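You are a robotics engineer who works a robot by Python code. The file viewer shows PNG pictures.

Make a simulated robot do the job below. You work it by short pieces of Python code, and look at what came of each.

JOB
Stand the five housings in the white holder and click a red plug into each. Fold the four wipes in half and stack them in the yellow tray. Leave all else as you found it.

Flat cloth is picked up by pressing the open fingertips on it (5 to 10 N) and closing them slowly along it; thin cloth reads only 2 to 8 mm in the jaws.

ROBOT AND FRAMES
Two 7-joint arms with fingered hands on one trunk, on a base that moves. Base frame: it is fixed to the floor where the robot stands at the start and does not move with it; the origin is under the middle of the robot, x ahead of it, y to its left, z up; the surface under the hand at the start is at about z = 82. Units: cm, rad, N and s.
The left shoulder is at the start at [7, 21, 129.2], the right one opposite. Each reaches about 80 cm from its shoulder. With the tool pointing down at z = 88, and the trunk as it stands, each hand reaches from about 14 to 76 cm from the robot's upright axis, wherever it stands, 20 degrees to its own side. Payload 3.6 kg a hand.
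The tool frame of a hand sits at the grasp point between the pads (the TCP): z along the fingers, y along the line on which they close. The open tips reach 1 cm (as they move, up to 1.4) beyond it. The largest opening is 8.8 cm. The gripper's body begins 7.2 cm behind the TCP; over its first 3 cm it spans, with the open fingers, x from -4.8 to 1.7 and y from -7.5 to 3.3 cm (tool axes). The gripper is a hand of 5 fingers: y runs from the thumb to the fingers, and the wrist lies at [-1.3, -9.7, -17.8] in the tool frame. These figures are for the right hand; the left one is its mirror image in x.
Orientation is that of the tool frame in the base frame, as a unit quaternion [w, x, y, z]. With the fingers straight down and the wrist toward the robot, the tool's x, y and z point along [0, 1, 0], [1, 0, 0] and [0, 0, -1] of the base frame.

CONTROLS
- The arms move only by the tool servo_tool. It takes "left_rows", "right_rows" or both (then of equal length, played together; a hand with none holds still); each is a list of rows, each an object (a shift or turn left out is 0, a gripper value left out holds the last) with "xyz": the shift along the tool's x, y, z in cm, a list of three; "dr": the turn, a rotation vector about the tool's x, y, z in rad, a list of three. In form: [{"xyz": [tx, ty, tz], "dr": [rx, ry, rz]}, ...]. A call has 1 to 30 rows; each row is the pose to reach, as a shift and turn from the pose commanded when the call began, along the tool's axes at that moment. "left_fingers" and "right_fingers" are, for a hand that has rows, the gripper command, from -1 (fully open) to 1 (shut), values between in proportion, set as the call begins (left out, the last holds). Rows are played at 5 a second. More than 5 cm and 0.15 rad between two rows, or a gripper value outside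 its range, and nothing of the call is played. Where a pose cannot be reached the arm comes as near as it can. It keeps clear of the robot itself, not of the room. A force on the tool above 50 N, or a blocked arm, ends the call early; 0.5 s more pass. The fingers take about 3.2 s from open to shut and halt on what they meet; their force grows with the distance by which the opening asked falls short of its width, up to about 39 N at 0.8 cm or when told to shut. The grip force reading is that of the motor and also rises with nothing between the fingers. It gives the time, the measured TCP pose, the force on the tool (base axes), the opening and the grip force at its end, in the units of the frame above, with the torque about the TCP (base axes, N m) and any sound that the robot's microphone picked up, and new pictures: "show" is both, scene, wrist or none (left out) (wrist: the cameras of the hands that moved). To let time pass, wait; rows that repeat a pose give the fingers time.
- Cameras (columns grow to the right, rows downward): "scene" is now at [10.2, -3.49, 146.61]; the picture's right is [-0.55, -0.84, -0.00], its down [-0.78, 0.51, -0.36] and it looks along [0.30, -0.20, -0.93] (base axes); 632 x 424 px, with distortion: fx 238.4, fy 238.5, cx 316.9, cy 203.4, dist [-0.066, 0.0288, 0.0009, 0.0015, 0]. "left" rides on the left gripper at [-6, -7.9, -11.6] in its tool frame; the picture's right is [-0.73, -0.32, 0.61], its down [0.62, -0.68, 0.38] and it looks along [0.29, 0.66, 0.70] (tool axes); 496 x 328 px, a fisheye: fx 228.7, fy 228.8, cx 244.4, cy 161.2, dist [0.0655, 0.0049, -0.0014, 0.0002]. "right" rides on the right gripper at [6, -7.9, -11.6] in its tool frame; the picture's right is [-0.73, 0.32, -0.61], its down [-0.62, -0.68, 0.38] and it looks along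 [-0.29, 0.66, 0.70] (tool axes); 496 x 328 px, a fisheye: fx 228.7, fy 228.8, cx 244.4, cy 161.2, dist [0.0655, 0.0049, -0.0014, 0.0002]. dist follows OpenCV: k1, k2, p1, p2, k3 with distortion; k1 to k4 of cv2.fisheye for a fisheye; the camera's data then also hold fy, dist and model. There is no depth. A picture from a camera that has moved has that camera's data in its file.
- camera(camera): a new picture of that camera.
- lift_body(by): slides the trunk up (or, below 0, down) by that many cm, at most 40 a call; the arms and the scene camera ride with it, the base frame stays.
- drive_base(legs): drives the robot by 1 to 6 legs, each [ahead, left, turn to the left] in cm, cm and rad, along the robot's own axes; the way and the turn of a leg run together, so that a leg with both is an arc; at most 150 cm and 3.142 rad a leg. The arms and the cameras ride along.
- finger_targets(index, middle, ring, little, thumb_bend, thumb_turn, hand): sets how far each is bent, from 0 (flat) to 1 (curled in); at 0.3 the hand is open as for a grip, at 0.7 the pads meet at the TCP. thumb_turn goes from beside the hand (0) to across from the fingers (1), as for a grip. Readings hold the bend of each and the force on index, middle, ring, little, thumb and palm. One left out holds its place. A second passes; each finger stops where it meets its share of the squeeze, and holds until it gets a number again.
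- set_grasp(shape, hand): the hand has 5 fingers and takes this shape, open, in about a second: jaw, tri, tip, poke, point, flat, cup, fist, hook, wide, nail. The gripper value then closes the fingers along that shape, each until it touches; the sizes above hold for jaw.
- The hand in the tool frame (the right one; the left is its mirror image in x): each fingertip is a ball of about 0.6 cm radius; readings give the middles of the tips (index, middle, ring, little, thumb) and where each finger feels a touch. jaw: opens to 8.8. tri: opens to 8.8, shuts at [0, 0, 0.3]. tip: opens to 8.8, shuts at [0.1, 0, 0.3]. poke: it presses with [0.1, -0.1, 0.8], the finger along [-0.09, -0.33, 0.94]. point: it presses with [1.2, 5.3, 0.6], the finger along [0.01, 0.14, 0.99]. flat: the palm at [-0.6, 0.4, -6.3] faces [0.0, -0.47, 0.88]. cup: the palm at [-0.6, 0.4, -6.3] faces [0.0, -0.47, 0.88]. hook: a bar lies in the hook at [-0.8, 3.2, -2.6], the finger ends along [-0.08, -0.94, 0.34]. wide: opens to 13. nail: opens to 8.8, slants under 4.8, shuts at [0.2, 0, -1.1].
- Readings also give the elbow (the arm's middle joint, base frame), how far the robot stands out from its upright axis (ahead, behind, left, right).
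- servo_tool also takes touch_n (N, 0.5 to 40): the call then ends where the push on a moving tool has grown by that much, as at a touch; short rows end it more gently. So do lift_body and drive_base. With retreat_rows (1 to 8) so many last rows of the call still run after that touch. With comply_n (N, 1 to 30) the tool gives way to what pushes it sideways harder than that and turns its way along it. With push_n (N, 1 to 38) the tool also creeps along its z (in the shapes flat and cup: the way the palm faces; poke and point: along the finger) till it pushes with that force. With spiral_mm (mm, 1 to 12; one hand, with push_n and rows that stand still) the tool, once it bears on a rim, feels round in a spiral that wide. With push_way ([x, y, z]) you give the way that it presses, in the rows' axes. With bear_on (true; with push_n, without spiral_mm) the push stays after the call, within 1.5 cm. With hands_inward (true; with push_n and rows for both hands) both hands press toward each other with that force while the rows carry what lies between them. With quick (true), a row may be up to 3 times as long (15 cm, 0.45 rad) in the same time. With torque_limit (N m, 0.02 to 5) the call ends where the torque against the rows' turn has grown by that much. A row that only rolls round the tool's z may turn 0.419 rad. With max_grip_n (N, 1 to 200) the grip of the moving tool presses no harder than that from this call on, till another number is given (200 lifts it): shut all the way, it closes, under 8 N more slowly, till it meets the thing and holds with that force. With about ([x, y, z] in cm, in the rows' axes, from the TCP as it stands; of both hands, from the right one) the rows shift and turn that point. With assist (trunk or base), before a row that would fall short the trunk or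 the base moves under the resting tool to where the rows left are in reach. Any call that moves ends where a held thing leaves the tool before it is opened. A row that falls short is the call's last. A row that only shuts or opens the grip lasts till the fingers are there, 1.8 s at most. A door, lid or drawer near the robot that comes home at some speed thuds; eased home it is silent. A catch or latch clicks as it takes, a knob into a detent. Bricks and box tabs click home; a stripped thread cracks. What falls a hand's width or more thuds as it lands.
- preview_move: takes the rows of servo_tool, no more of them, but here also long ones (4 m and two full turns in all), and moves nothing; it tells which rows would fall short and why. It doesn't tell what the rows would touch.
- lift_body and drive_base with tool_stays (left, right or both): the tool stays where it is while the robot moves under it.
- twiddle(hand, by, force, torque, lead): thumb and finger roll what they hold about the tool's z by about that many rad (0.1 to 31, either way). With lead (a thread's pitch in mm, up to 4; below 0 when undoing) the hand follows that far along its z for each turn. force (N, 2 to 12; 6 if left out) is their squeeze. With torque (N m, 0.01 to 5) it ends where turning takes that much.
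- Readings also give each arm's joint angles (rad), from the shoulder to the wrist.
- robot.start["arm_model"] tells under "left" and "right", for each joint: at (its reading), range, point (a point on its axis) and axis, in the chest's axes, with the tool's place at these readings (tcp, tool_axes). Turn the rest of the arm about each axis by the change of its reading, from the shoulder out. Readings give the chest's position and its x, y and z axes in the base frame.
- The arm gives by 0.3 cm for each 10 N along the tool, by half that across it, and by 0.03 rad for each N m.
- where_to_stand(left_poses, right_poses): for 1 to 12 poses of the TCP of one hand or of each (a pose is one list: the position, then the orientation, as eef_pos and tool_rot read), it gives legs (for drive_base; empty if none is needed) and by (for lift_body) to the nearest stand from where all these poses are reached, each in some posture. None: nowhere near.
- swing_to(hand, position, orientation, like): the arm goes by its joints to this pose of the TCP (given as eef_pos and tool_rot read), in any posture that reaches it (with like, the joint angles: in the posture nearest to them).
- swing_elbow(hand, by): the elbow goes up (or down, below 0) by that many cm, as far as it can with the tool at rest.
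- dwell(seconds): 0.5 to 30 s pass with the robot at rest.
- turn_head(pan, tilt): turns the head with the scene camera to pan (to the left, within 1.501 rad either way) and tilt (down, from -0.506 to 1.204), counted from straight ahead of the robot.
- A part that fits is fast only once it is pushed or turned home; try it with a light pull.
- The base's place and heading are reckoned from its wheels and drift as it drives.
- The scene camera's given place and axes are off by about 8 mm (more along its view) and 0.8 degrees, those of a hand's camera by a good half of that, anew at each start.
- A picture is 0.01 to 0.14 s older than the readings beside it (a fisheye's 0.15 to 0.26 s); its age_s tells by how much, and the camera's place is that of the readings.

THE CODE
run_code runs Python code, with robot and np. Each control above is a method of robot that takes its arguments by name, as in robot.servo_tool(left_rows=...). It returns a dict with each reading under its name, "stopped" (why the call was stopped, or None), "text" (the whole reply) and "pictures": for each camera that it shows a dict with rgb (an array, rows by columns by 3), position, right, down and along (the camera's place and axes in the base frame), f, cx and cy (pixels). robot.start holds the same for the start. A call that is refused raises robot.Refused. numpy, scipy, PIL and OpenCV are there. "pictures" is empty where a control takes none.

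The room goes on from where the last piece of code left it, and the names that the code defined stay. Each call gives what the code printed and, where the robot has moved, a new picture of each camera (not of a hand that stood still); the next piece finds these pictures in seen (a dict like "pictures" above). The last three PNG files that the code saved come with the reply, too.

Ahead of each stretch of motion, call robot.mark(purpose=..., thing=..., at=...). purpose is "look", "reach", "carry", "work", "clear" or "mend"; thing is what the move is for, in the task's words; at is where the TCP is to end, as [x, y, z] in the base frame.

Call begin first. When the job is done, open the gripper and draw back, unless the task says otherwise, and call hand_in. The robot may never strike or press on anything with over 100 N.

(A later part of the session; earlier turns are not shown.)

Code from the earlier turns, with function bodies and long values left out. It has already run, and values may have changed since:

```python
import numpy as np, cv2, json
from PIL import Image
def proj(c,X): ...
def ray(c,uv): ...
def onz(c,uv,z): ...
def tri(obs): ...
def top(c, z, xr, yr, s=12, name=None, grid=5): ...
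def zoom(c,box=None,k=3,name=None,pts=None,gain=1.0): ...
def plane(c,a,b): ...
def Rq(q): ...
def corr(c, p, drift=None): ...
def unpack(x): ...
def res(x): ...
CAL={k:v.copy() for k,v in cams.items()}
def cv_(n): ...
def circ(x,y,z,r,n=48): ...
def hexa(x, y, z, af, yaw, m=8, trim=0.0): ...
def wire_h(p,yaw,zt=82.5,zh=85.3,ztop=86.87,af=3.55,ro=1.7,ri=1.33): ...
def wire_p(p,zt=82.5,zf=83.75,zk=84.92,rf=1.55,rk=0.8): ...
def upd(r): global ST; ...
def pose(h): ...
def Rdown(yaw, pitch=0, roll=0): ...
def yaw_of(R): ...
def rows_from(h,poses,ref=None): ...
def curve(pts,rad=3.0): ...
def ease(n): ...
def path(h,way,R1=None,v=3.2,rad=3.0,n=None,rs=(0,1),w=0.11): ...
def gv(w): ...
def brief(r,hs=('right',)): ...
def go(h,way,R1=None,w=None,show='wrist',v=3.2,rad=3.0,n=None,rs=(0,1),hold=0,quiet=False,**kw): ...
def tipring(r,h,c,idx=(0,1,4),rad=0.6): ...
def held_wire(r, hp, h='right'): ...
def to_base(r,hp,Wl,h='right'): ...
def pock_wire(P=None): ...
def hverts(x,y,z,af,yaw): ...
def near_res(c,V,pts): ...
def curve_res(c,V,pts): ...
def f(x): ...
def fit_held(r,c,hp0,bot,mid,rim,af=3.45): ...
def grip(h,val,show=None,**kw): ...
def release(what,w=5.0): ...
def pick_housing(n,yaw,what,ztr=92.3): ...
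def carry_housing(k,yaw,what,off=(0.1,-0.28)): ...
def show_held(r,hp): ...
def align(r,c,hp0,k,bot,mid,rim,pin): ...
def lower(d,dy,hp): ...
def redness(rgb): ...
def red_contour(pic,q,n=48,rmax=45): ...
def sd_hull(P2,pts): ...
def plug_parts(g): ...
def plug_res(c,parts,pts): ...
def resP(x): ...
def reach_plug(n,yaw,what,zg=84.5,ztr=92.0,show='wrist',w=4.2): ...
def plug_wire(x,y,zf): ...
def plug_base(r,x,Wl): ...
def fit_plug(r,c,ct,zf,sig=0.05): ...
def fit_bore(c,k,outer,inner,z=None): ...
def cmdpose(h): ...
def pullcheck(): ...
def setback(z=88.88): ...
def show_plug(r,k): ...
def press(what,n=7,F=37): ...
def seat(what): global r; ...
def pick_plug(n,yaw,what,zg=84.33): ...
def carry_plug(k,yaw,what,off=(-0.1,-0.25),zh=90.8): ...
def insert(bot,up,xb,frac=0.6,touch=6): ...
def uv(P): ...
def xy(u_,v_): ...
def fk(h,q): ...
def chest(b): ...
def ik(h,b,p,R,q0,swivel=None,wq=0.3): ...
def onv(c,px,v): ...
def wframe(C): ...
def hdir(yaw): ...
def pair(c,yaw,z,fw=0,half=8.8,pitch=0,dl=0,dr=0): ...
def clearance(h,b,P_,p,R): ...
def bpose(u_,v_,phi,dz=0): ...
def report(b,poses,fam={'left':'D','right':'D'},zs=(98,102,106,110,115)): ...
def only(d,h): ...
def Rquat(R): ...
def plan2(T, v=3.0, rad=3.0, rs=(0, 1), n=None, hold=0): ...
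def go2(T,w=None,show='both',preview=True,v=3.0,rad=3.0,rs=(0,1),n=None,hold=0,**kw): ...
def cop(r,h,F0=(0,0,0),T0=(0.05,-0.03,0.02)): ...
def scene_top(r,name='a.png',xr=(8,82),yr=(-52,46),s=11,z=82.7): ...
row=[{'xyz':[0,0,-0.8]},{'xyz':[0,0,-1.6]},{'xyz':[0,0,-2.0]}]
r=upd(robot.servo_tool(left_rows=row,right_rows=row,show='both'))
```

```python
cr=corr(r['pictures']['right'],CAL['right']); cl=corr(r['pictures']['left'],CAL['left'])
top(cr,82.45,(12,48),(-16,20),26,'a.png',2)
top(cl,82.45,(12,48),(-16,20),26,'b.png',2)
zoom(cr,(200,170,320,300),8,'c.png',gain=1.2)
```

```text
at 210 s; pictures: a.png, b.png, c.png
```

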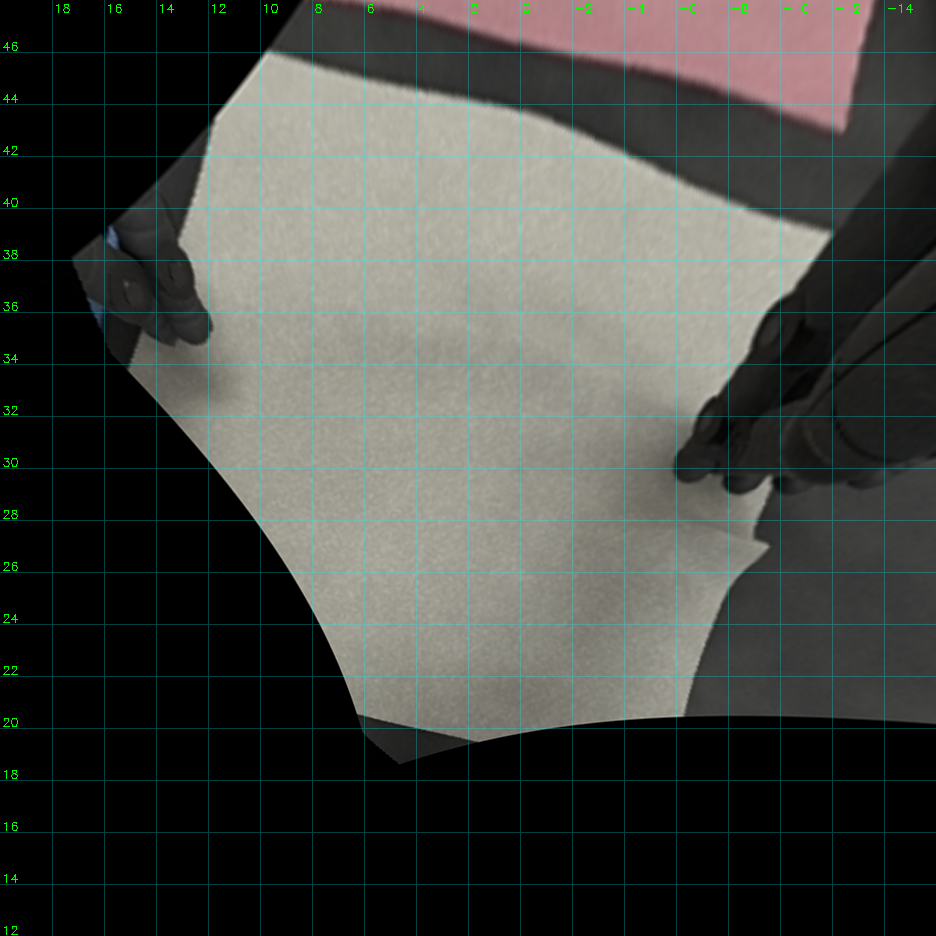

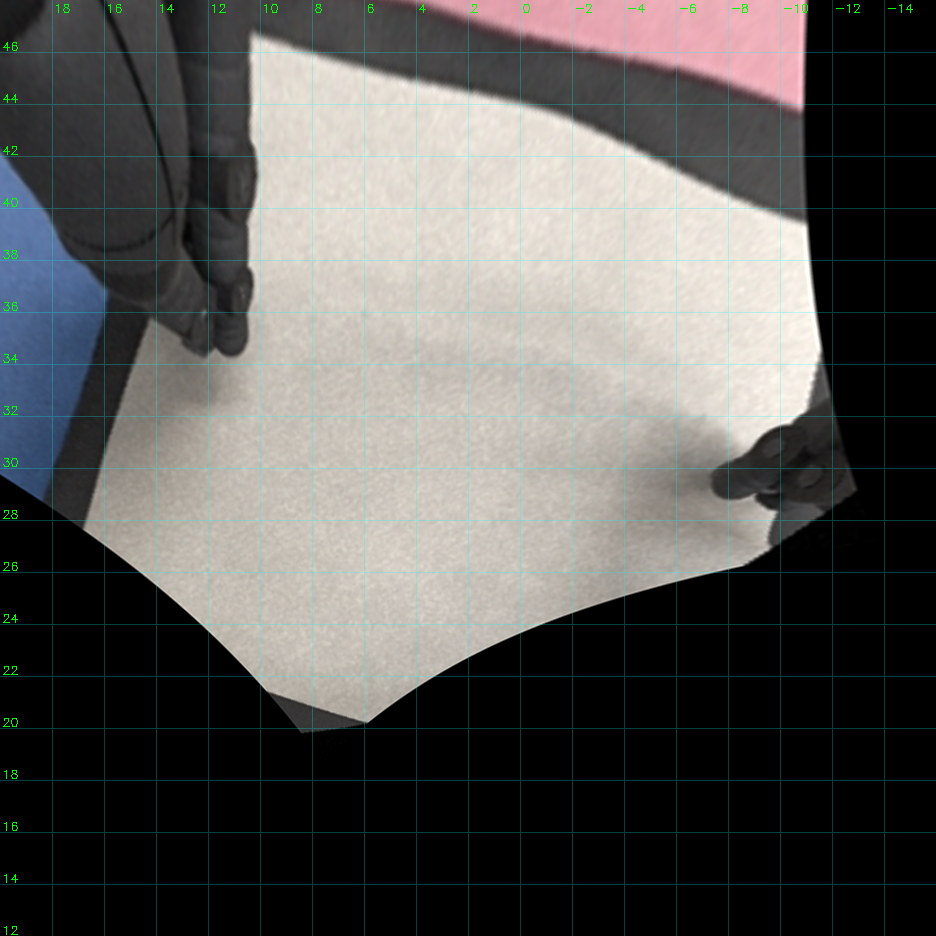

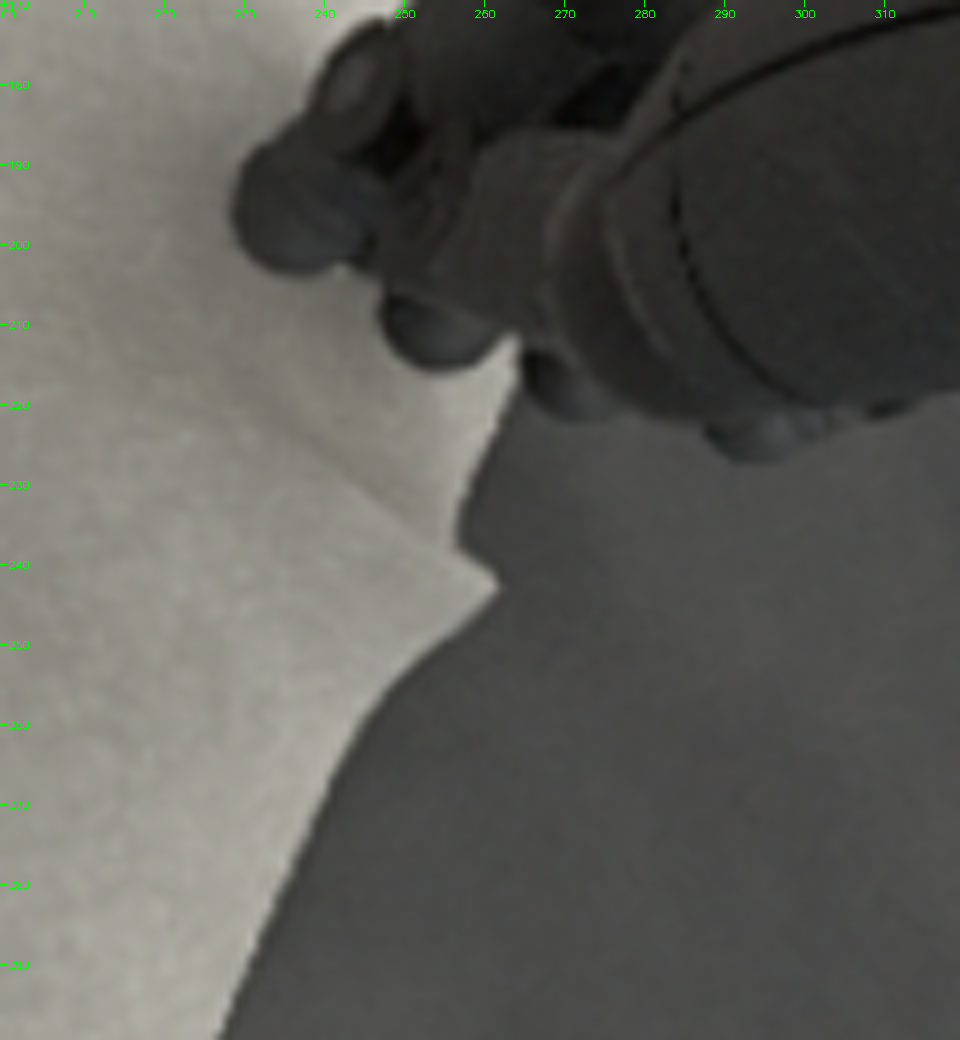

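```python
robot.mark(purpose="work",thing="white wipe, pinch up its middle from wide open",at=[28.7,-5.8,83.0])
r=upd(robot.servo_tool(left_rows=[{}],right_rows=[{}],left_fingers=-1.0,right_fingers=-1.0)); print(r['left_gripper_width'],r['right_gripper_width'])
r=upd(robot.servo_tool(left_rows=[{'xyz':[0,0,0.8]},{'xyz':[0,0,1.5]}],right_rows=[{'xyz':[0,0,0.7]},{'xyz':[0,0,1.3]}],left_fingers=-1.0,right_fingers=-1.0))
r=upd(robot.servo_tool(left_rows=[{}]*7,right_rows=[{}]*7,push_n=8,show='wrist')); brief(r,('left','right')); print(cop(r,'left'),cop(r,'right'))
def tops(r,box=((14,48),(-16,20)),s=15):
    return np.hstack([top(corr(r['pictures'][h],CAL[h]),82.45,box[0],box[1],s,None,2) for h in ('left','right')])
ims=[tops(r)]
r=upd(robot.servo_tool(left_rows=[{}]*3,right_rows=[{}]*3,push_n=8,left_fingers=gv(6.5),right_fingers=gv(6.5),show='wrist')); brief(r,('left','right')); print(cop(r,'left'),cop(r,'right'))
ims.append(tops(r)); Image.fromarray(np.vstack(ims)).save('a.png')
```

```text
8.25 8.15
t 215.5 stopped: None
left [33.58, 11.41, 82.97] yaw -16.8 z-axis [ 0.02  -0.003 -1.   ] F [-2.6, 1.1, 9.3] T [0.02, -0.55, 0.11] w 8.28 g 0.3 ff [0.1, 0.1, 0.0, 0.0, 0.0, 0.0]
   tips [[-0.47, 4.98, 0.23], [0.91, 5.02, 0.42], [2.3, 4.98, -0.02], [3.57, 4.81, -1.67], [0.03, -5.08, 0.07]] q [0.29, 0.272, -0.599, 1.325, 0.216, -0.784, 0.267] elbow [-1.4, 27.6, 107.21]
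right [28.62, -5.76, 82.89] yaw -16.8 z-axis [ 0.018 -0.001 -1.   ] F [-1.8, -0.2, 6.8] T [-0.07, -0.17, 0.02] w 8.04 g 0.1 ff [0.1, 0.0, 0.0, 0.0, 0.1, 0.0]
   tips [[0.46, 5.04, 0.21], [-0.94, 4.95, 0.25], [-2.42, 5.01, -0.02], [-3.63, 4.81, -1.53], [0.03, -5.09, 0.13]] q [0.127, -0.005, -0.567, 1.398, -0.483, -1.101, 1.009] elbow [-5.8, -19.4, 105.2]
  >> left joints allow a turn about the tool's z of: [1.396, -0.873]
  >> right joints allow a turn about the tool's z of: [0.349, -2.618]
  >> stops so far: 1
[1.3 5.4] [-1.1  2.5]
t 218.1 stopped: stopped in row 3 (right hand): the held thing left the tool; the commanded pose is now the measured one
left [33.93, 11.29, 83.0] yaw -16.8 z-axis [ 0.016 -0.008 -1.   ] F [-0.3, -0.4, 1.3] T [0.05, -0.05, 0.03] w 3.01 g 5.2 ff [0.0, 0.0, 0.0, 0.1, 0.0, 0.0]
   tips [[-0.5, 2.54, 0.29], [0.92, 2.13, 0.2], [2.27, 2.07, -0.01], [3.57, 2.27, -0.96], [-0.04, -1.35, 0.19]] q [0.293, 0.274, -0.597, 1.326, 0.229, -0.787, 0.262] elbow [-1.3, 27.6, 107.3]
right [28.97, -5.8, 82.98] yaw -16.8 z-axis [ 0.018 -0.001 -1.   ] F [-0.1, -0.2, -0.4] T [0.01, -0.05, 0.02] w 6.88 g 0.0 ff [0.1, 0.1, 0.0, 0.0, 0.0, 0.0]
   tips [[0.62, 4.57, 0.2], [-0.88, 4.15, 0.27], [-2.3, 3.68, 0.07], [-3.56, 3.89, -1.16], [-0.05, -4.59, 0.13]] q [0.127, -0.005, -0.565, 1.407, -0.483, -1.105, 1.005] elbow [-5.8, -19.4, 105.2]
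  >> left joints allow a turn about the tool's z of: [1.396, -0.873]
  >> right joints allow a turn about the tool's z of: [0.349, -2.618]
  >> stops so far: 1
  >> stopped in row 3 (right hand): the held thing left the tool; the commanded pose is now the measured one
[0.4 1.5] [-6.5  6.1]
at 218 s; pictures: scene, right, left, a.png
```

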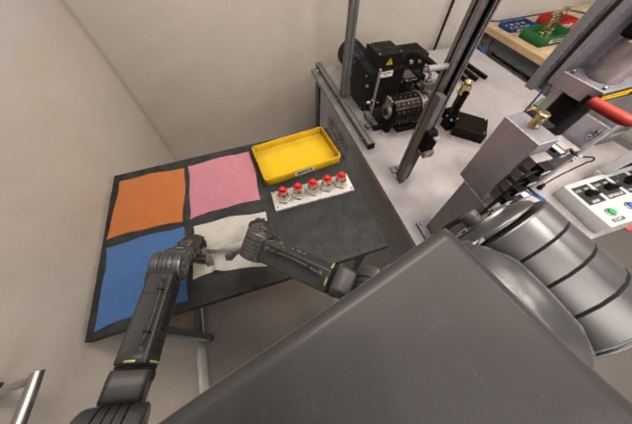

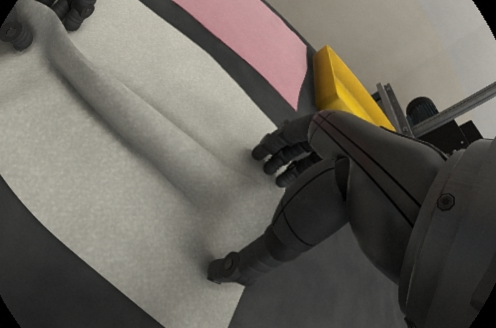

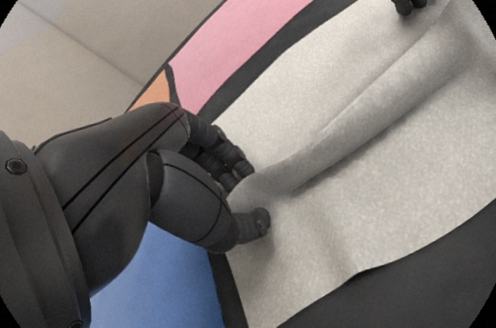

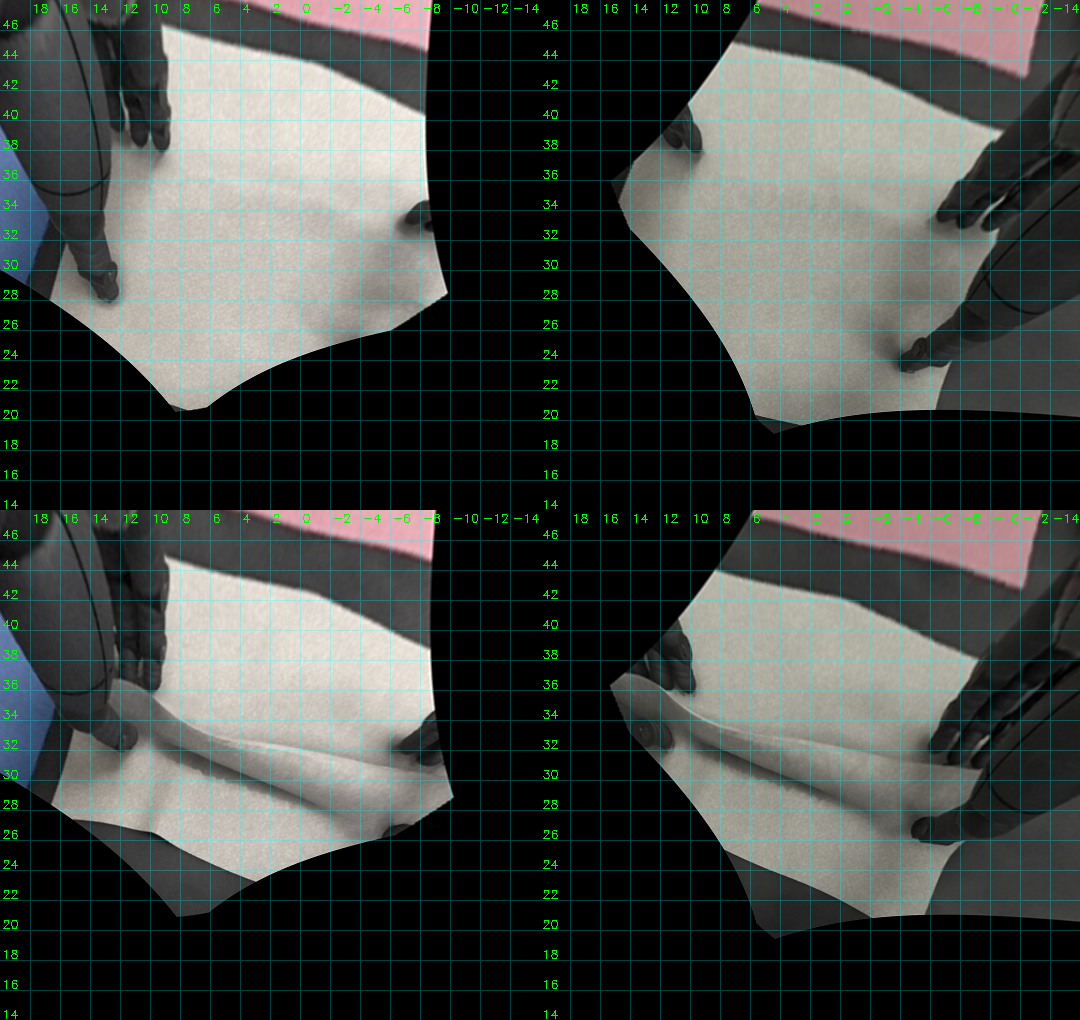

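```python
def snap(cams=('scene','left','right')):
    out={'pictures':{}}
    for k in cams: out['pictures'][k]=robot.camera(camera=k)['pictures'][k]
    return out
q=snap(); Image.fromarray(tops(q)).save('a.png'); scene_top(q,'b.png',(8,55),(-22,26),18)
print(r['text'][:1500])
```

```text
clock: 218.1
left_eef_pos: [33.93, 11.29, 83.0]
left_tool_rot: [0.008, 0.803, 0.596, 0.004]
left_contact_force: [-0.3, -0.4, 1.3]
left_mean force: [1.71, -0.75, 10.01]
left_wrist_torque: [0.05, -0.05, 0.03]
left_gripper_width: 3.01
left_grasp_force: 5.2
left_shape: jaw
left_bend: [0.52, 0.57, 0.58, 0.57, 0.61, 1.0]
left_finger forces: [0.0, 0.0, 0.0, 0.1, 0.0, 0.0]
left_fingertips: [[-0.5, 2.54, 0.29], [0.92, 2.13, 0.2], [2.27, 2.07, -0.01], [3.57, 2.27, -0.96], [-0.04, -1.35, 0.19]]
left_joint angles: [0.293, 0.274, -0.597, 1.326, 0.229, -0.787, 0.262]
left_elbow: [-1.3, 27.6, 107.3]
right_eef_pos: [28.97, -5.8, 82.98]
right_tool_rot: [0.006, 0.803, 0.596, 0.007]
right_contact_force: [-0.1, -0.2, -0.4]
right_mean force: [2.73, -0.33, 5.42]
right_wrist_torque: [0.01, -0.05, 0.02]
right_gripper_width: 6.88
right_grasp_force: 0.0
right_shape: jaw
right_bend: [0.36, 0.38, 0.42, 0.42, 0.38, 1.0]
right_finger forces: [0.1, 0.1, 0.0, 0.0, 0.0, 0.0]
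right_fingertips: [[0.62, 4.57, 0.2], [-0.88, 4.15, 0.27], [-2.3, 3.68, 0.07], [-3.56, 3.89, -1.16], [-0.05, -4.59, 0.13]]
right_joint angles: [0.127, -0.005, -0.565, 1.407, -0.483, -1.105, 1.005]
right_elbow: [-5.8, -19.4, 105.2]
left joints allow a turn about the tool's z of: [1.396, -0.873]
right joints allow a turn about the tool's z of: [0.349, -2.618]
trunk travel left (down, up): [-88.9, 5.1]
robot x, y, heading: [-19.17, -0.53, 0.002]
stands out: [59.0, 27.0, 35.0, 27.0]
chest position: [-18.87, -0.1, 135.25]
chest axes: [[1.0, 0
at 219 s; pictures: a.png, b.png
```

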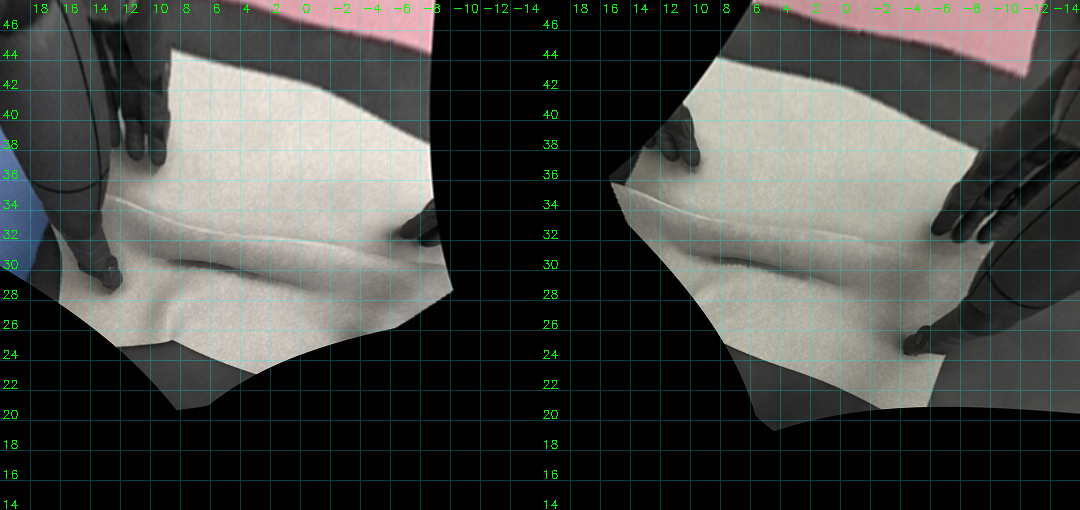

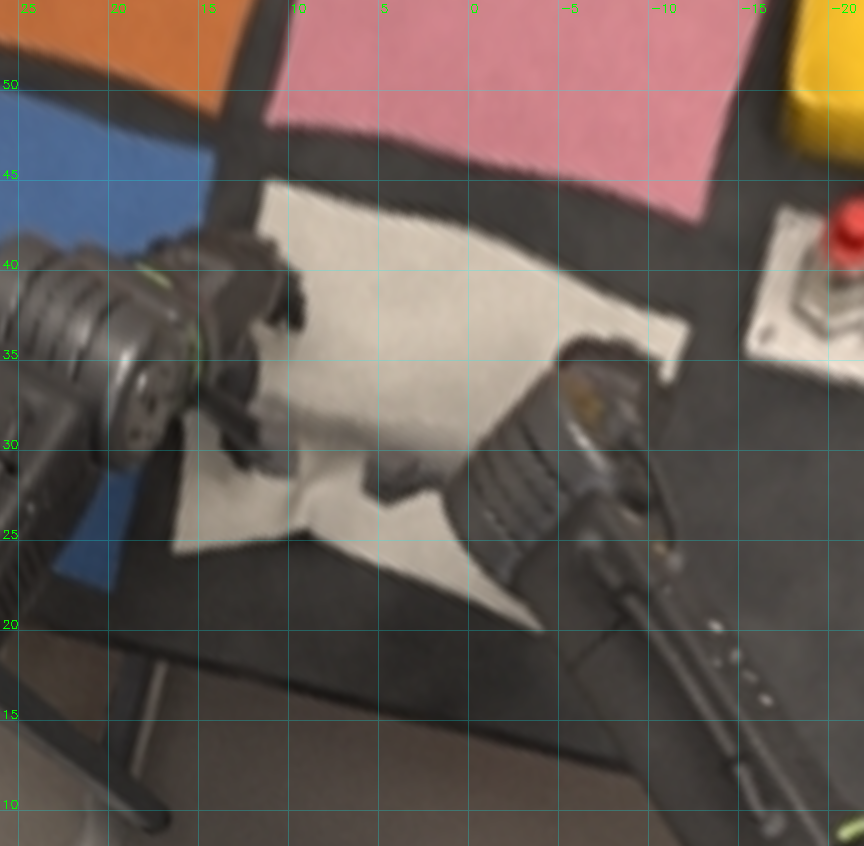

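```python
r=upd(robot.servo_tool(left_rows=[{}]*3,right_rows=[{}]*3,push_n=6)); brief(r,('left','right')); print(cop(r,'left'),cop(r,'right'))
r=upd(robot.servo_tool(left_rows=[{}]*8,right_rows=[{}]*8,push_n=6,left_fingers=1.0,right_fingers=1.0,max_grip_n=25)); brief(r,('left','right'))
q=snap(); scene_top(q,'a.png',(8,55),(-22,26),18)
zoom(q['pictures']['right'],None,2,'b.png',gain=1.3); zoom(q['pictures']['left'],None,2,'c.png',gain=0.8)
```

```text
t 220.5 stopped: None
left [33.77, 11.33, 83.01] yaw -16.8 z-axis [ 0.013 -0.008 -1.   ] F [-2.7, -0.5, 6.6] T [0.19, 0.09, 0.07] w 6.54 g 0.1 ff [0.0, 0.0, 0.1, 0.0, 0.1, 0.0]
   tips [[-0.49, 3.88, 0.28], [0.86, 3.86, 0.31], [2.31, 3.88, -0.02], [3.59, 3.85, -1.09], [-0.05, -3.94, 0.32]] q [0.297, 0.272, -0.599, 1.318, 0.234, -0.789, 0.26] elbow [-1.2, 27.6, 107.3]
right [28.83, -5.78, 83.02] yaw -16.8 z-axis [ 0.016 -0.001 -1.   ] F [-2.0, 0.1, 5.2] T [0.05, 0.1, 0.01] w 6.34 g 0.0 ff [0.1, 0.0, 0.0, 0.1, 0.1, 0.1]
   tips [[0.43, 3.83, 0.29], [-0.93, 3.76, 0.29], [-2.29, 3.83, -0.06], [-3.54, 4.01, -1.26], [0.01, -3.85, 0.2]] q [0.131, -0.007, -0.564, 1.4, -0.478, -1.105, 1.002] elbow [-5.7, -19.4, 105.2]
  >> left joints allow a turn about the tool's z of: [1.396, -0.873]
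  >> right joints allow a turn about the tool's z of: [0.349, -2.618]
  >> stops so far: 1
[ 1.5 -2.4] [-0.7 -2.4]
t 225.7 stopped: None
left [33.88, 11.17, 83.05] yaw -16.9 z-axis [ 0.018 -0.007 -1.   ] F [0.9, -2.7, 5.7] T [0.14, -0.05, 0.08] w 0.1 g 25.0 ff [0.0, 0.1, 0.0, 0.0, 0.0, 0.0]
   tips [[-0.54, 0.05, 0.27], [0.94, 0.58, 0.22], [2.3, -0.19, -0.05], [3.48, 0.05, -1.01], [0.08, -0.77, -0.02]] q [0.293, 0.271, -0.597, 1.323, 0.227, -0.785, 0.262] elbow [-1.3, 27.6, 107.3]
right [29.03, -5.91, 83.29] yaw -16.8 z-axis [ 0.024 -0.002 -1.   ] F [2.5, -2.4, 7.2] T [0.02, -0.08, -0.01] w 0.0 g 24.8 ff [0.0, 0.0, 0.0, 0.0, 0.1, 0.0]
   tips [[0.66, -0.1, 0.16], [-1.01, -0.22, 0.4], [-2.28, -0.09, 0.0], [-3.62, -0.02, -0.92], [0.12, -1.16, 0.18]] q [0.127, -0.005, -0.564, 1.412, -0.485, -1.107, 1.0] elbow [-5.8, -19.4, 105.2]
  >> left joints allow a turn about the tool's z of: [1.396, -0.873]
  >> right joints allow a turn about the tool's z of: [0.349, -2.618]
  >> stops so far: 1
at 226 s; pictures: scene, right, left, a.png, b.png, c.png
```

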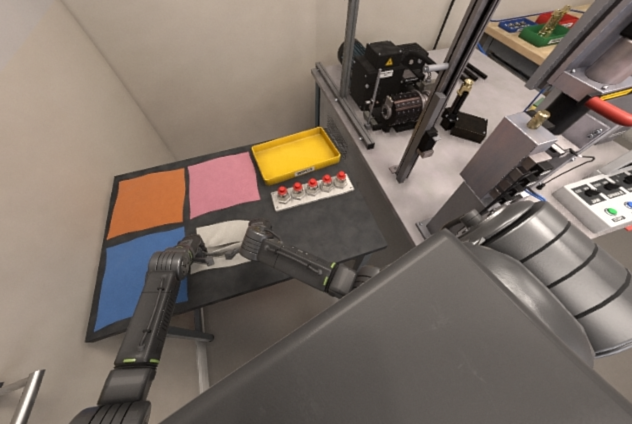

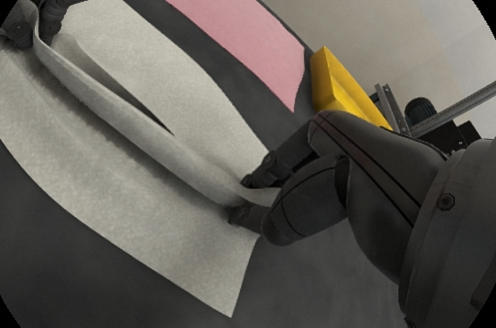

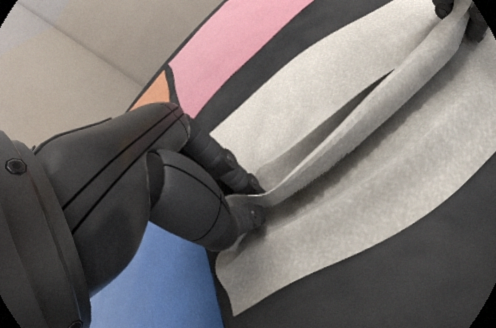

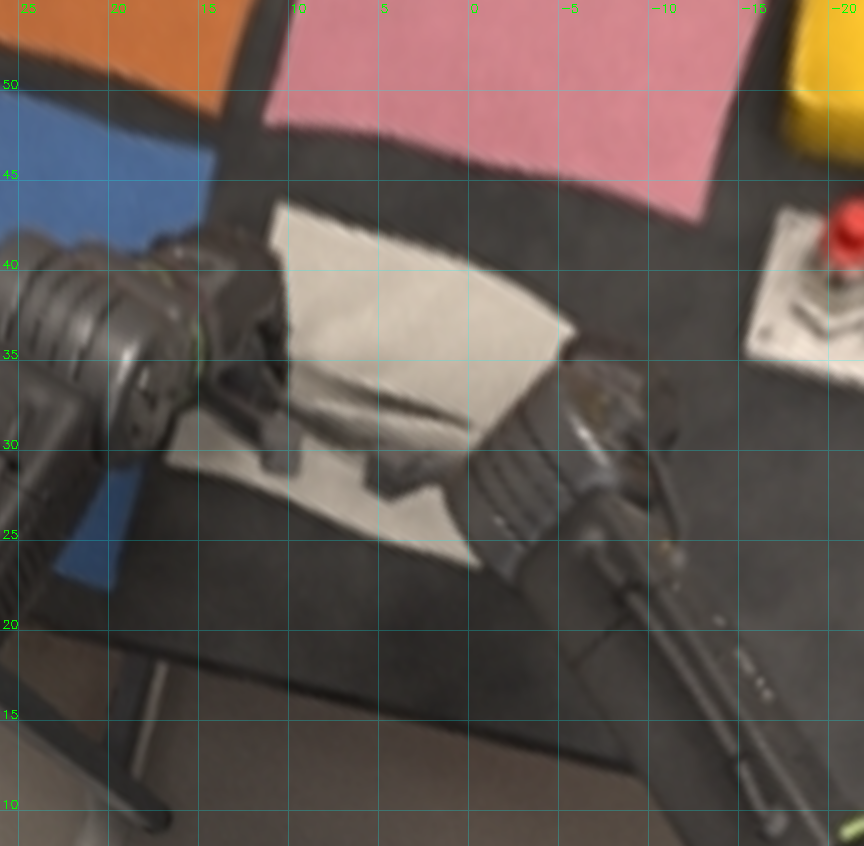

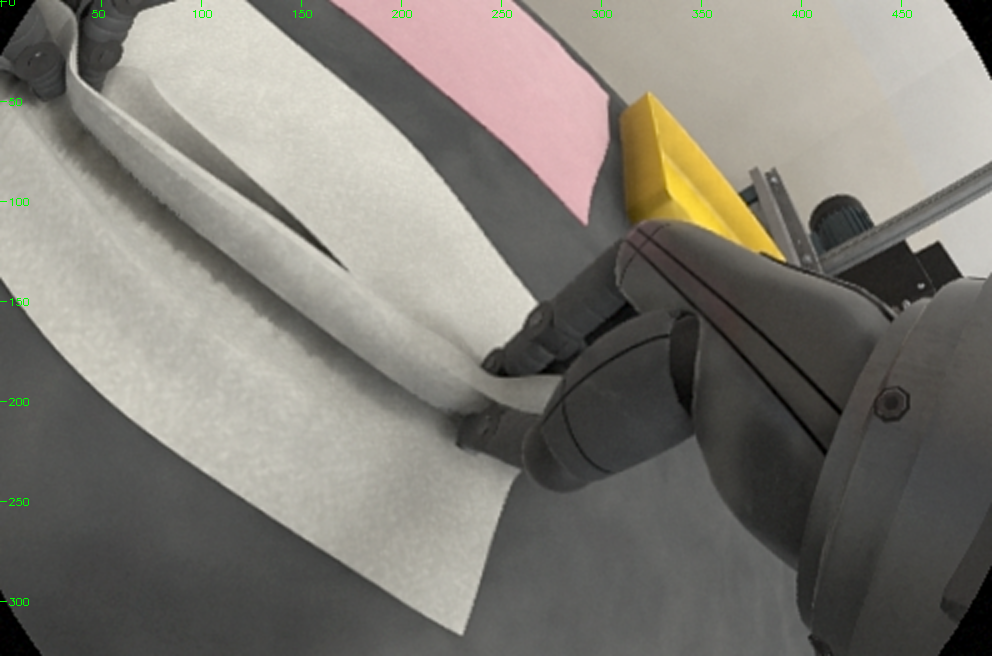

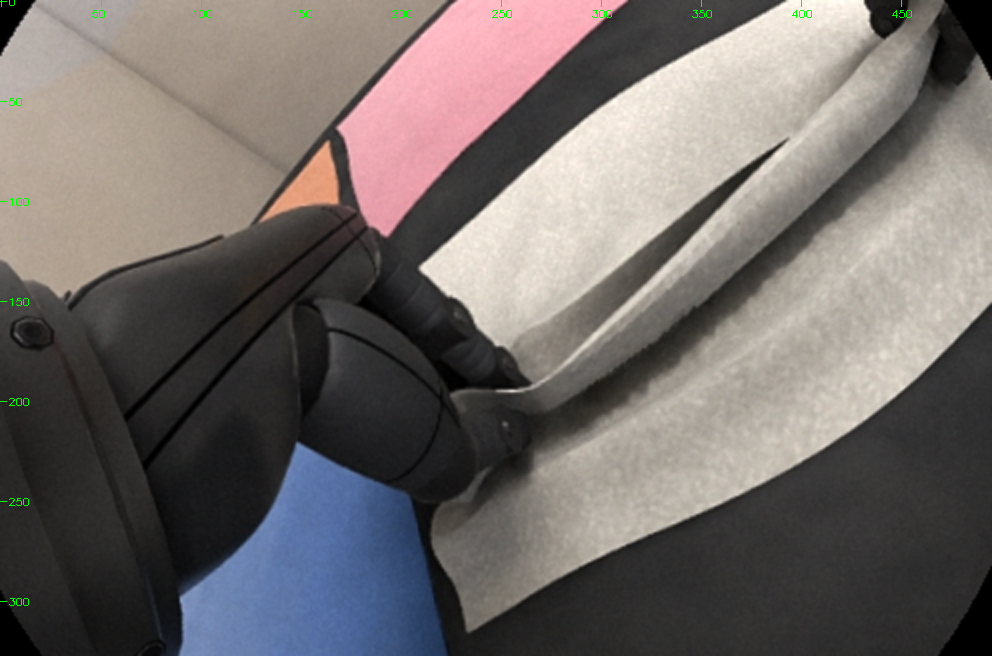

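```python
def cloth_top(q,c0,yaw,name=None,s=22,fr=(-16,16),lr=(-16,16),z=82.45,cams=('left','right')):
    f,l=hdir(yaw); ims=[]
    for h in cams:
        c=corr(q['pictures'][h],CAL[h]); Fs=np.arange(fr[1],fr[0],-1/s); Ls=np.arange(lr[1],lr[0],-1/s); L,F=np.meshgrid(Ls,Fs)
        Pw=np.c_[np.array(c0)[None,:2]+F.reshape(-1,1)*f+L.reshape(-1,1)*l,np.full(F.size,z)]
        U=proj(c,Pw).astype(np.float32); im=cv2.remap(np.ascontiguousarray(c['rgb']),U[:,0].reshape(F.shape),U[:,1].reshape(F.shape),cv2.INTER_CUBIC); ov=im.copy()
        for x in range(int(np.ceil(fr[0]/2)*2),int(fr[1]),2): y_=int((fr[1]-x)*s); cv2.line(ov,(0,y_),(im.shape[1],y_),(0,255,255) if x else (255,0,0),1)
        for x in range(int(np.ceil(lr[0]/2)*2),int(lr[1]),2): y_=int((lr[1]-x)*s); cv2.line(ov,(y_,0),(y_,im.shape[0]),(0,255,255) if x else (255,0,0),1)
        im=cv2.addWeighted(im,0.78,ov,0.22,0)
        for x in range(int(np.ceil(fr[0]/2)*2),int(fr[1]),2): cv2.putText(im,str(x),(2,int((fr[1]-x)*s)-2),0,0.4,(0,255,0),1)
        for x in range(int(np.ceil(lr[0]/4)*4),int(lr[1]),4): cv2.putText(im,str(x),(int((lr[1]-x)*s)+2,12),0,0.4,(0,255,0),1)
        ims.append(im)
    im=np.hstack(ims)
    if name: Image.fromarray(im).save(name)
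    return im
def mid():
    a,b=pose('left')[0],pose('right')[0]; d=a-b; return (a+b)/2,np.degrees(np.arctan2(d[1],d[0]))-90,np.linalg.norm(d)/2
m,yw,hf=mid(); print(m,yw,hf)
cloth_top(q,m,yw,'a.png',s=20,fr=(-12,14)); cloth_top(q,m,yw,'b.png',s=20,fr=(-12,14),cams=('scene',),z=82.7)
```

```text
[31.455  2.63  83.17 ] -15.85231139595777 8.878435954603715
at 226 s; pictures: a.png, b.png
```

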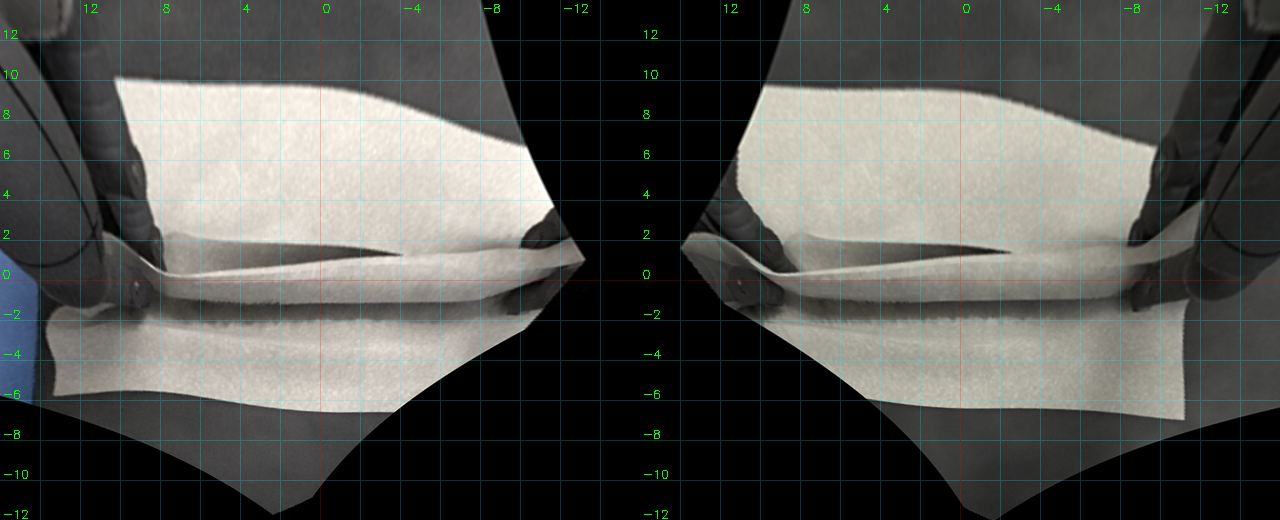

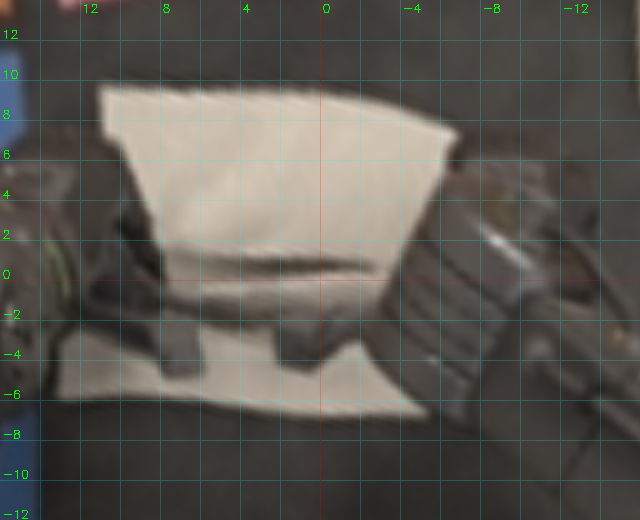

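```python
robot.mark(purpose="work",thing="white wipe, lift it by its middle",at=[29.5,-6.2,95])
a={}
for h in ('left','right'):
    ref=cmdpose(h); p,R=pose(h); f,l=hdir(yw); sgn=1 if h=='left' else -1
    zs=[83.6,84.6,86.2,88.2,90.2,92.0,93.3,94.0,94.0,94.0]
    a[h+'_rows']=rows_from(h,[(np.r_[p[:2]+sgn*l*0.2*min(1,i/3),z],Rdown(-16.5,pitch=1+11*(z-83.6)/10.4)) for i,z in enumerate(zs)],ref)
print(robot.preview_move(**a)['text'][:200])
r=upd(robot.servo_tool(**a)); brief(r,('left','right'))
q=snap()
zoom(q['pictures']['right'],None,2,'b.png',gain=1.3); zoom(q['pictures']['left'],None,2,'c.png',gain=1.0); zoom(q['pictures']['scene'],(150,170,330,300),6,'a.png')
```

```text
every row is in reach
left fingertips at the last pose, as now bent (base frame): [[33.9, 10.8, 93.8], [34.8, 12.0, 94.0], [34.4, 13.6, 94.0], [34.7, 14.7, 95.0], [33.2, 11.7, 93.9]]
right fingertips 
t 228.0 stopped: None
left [33.94, 11.34, 94.08] yaw -16.3 z-axis [ 0.197 -0.061 -0.978] F [-1.2, -1.6, -0.8] T [0.04, -0.1, 0.04] w 0.0 g 25.3 ff [0.1, 0.1, 0.2, 0.0, 0.0, 0.0]
   tips [[-0.47, -0.09, 0.34], [0.93, 0.63, 0.35], [2.3, -0.19, -0.05], [3.48, 0.05, -1.01], [0.11, -0.8, 0.18]] q [0.201, 0.367, -0.517, 1.759, 0.169, -0.922, 0.333] elbow [-3.9, 30.6, 107.2]
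right [29.0, -6.03, 94.02] yaw -16.5 z-axis [ 0.193 -0.059 -0.979] F [0.1, 1.1, -1.1] T [-0.01, -0.11, -0.02] w 0.0 g 25.1 ff [0.0, 0.0, 0.0, 0.0, 0.0, 0.1]
   tips [[0.66, -0.1, 0.16], [-0.85, -0.23, 0.33], [-2.28, -0.09, 0.0], [-3.62, -0.02, -0.92], [0.26, -1.17, 0.26]] q [0.091, 0.054, -0.639, 1.792, -0.583, -1.316, 0.946] elbow [-7.1, -21.1, 104.9]
  >> left joints allow a turn about the tool's z of: [3.491, -0.873]
  >> right joints allow a turn about the tool's z of: [0.349, -4.712]
  >> stops so far: 1
at 229 s; pictures: scene, right, left, b.png, c.png, a.png
```

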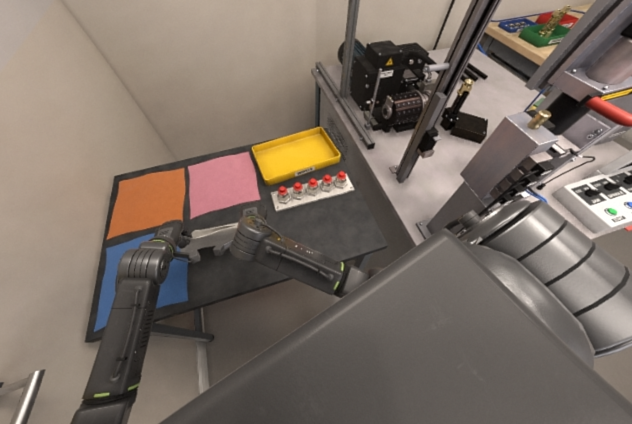

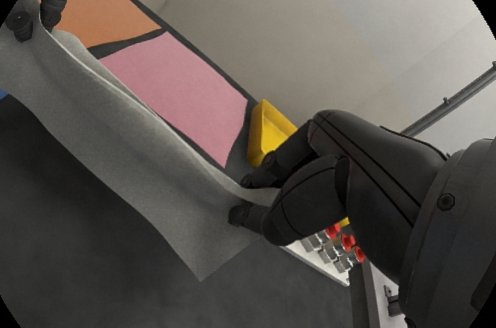

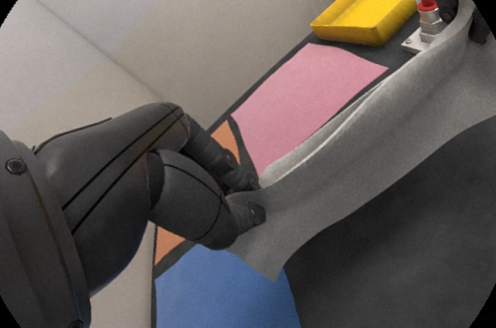

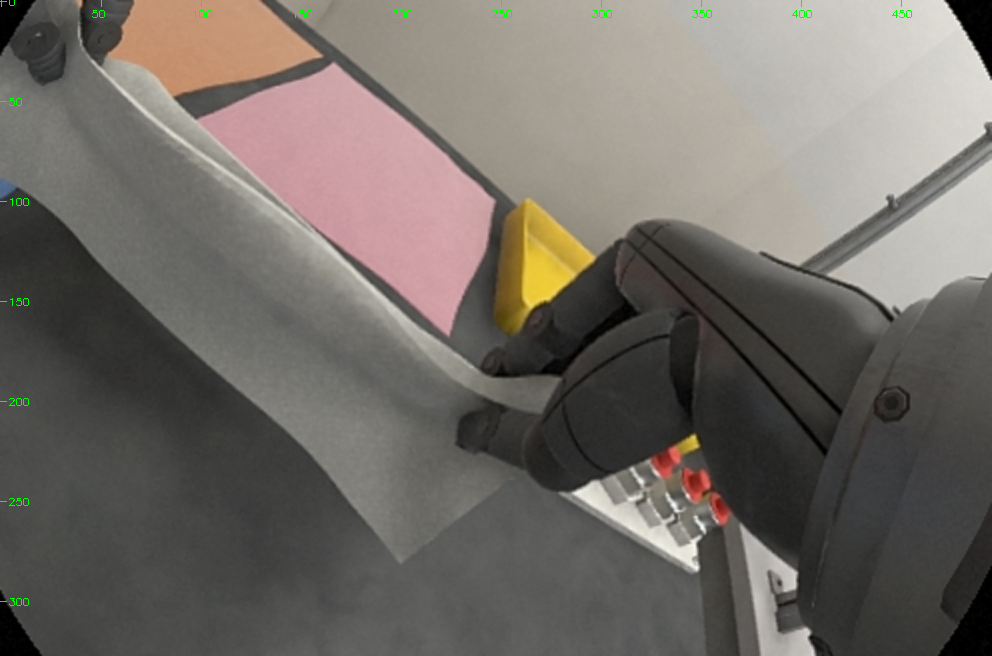

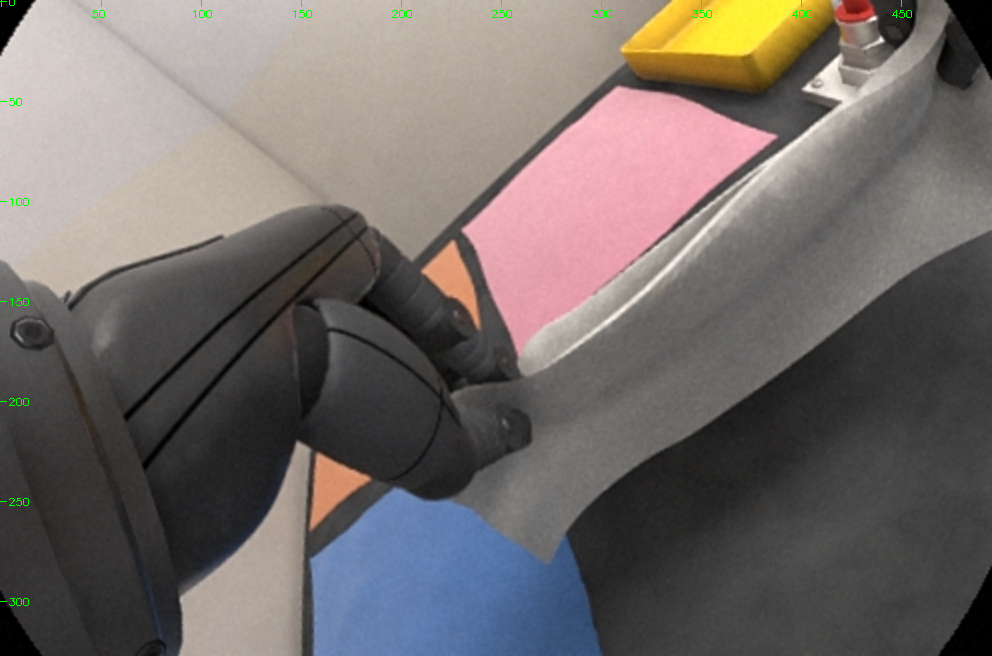

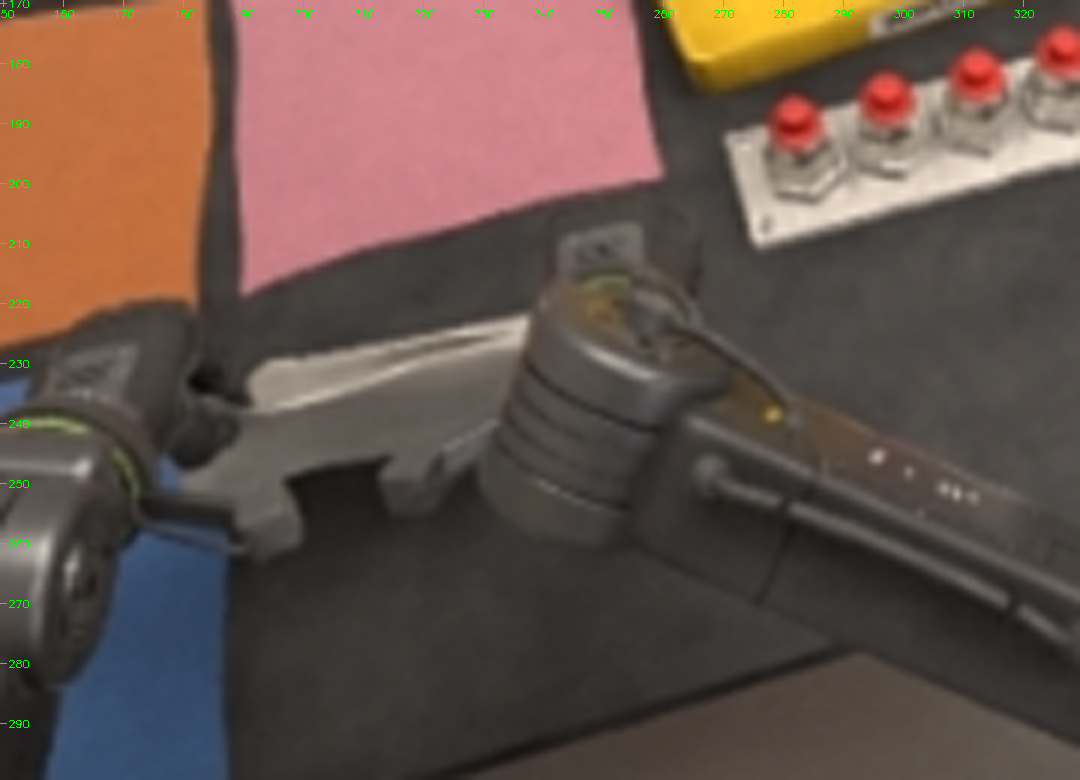

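```python
robot.mark(purpose="mend",thing="white wipe, uneven at the left hand",at=[28.6,-5.9,83.4])
f,l=hdir(-16.5); a={}
prof=[(1.2,94,12),(3.0,93.9,12),(4.0,93.5,12),(3.6,92.6,12),(2.4,91.4,12),(0.8,90.1,11),(-0.8,88.9,10),(-1.9,88.0,8),(-2.0,87.2,6),(-1.5,86.2,4),(-1.0,85.2,2),(-0.6,84.2,1),(-0.5,83.6,0.5),(-0.5,83.6,0.5)]
for h in ('left','right'):
    p,R=pose(h); a[h+'_rows']=rows_from(h,[(np.r_[p[:2]+f*d_,z],Rdown(-16.5,pitch=pt)) for d_,z,pt in prof])
print(robot.preview_move(**a)['text'][:22])
r=upd(robot.servo_tool(**a)); brief(r,('left','right'))
q=snap(); m,yw,hf=mid(); cloth_top(q,m,yw,'a.png',s=20,fr=(-12,14))
zoom(q['pictures']['right'],None,2,'b.png',gain=1.3); zoom(q['pictures']['left'],None,2,'c.png',gain=0.9)
```

```text
every row is in reach

t 231.8 stopped: None
left [33.44, 11.43, 83.61] yaw -16.6 z-axis [ 0.012  0.001 -1.   ] F [-1.8, -2.0, 1.4] T [-0.05, -0.11, 0.02] w 0.0 g 25.7 ff [0.0, 0.1, 0.0, 0.0, 0.1, 0.1]
   tips [[-0.48, -0.07, 0.22], [0.93, 0.63, 0.35], [2.3, -0.19, -0.05], [3.48, 0.05, -1.01], [0.11, -0.8, 0.18]] q [0.278, 0.276, -0.583, 1.367, 0.215, -0.824, 0.265] elbow [-1.7, 27.7, 107.1]
right [28.51, -5.9, 83.68] yaw -16.5 z-axis [ 0.012  0.001 -1.   ] F [0.3, 2.2, 2.3] T [0.06, -0.08, 0.02] w 0.0 g 25.4 ff [0.0, 0.1, 0.0, 0.0, 0.1, 0.1]
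   tips [[0.66, -0.1, 0.16], [-0.99, -0.23, 0.42], [-2.28, -0.09, 0.0], [-3.62, -0.02, -0.92], [0.26, -1.17, 0.26]] q [0.127, 0.021, -0.588, 1.449, -0.45, -1.14, 1.0] elbow [-5.9, -20.1, 105.2]
  >> left joints allow a turn about the tool's z of: [1.571, -1.047]
  >> right joints allow a turn about the tool's z of: [0.349, -2.618]
  >> stops so far: 1
at 232 s; pictures: scene, right, left, a.png, b.png, c.png
```

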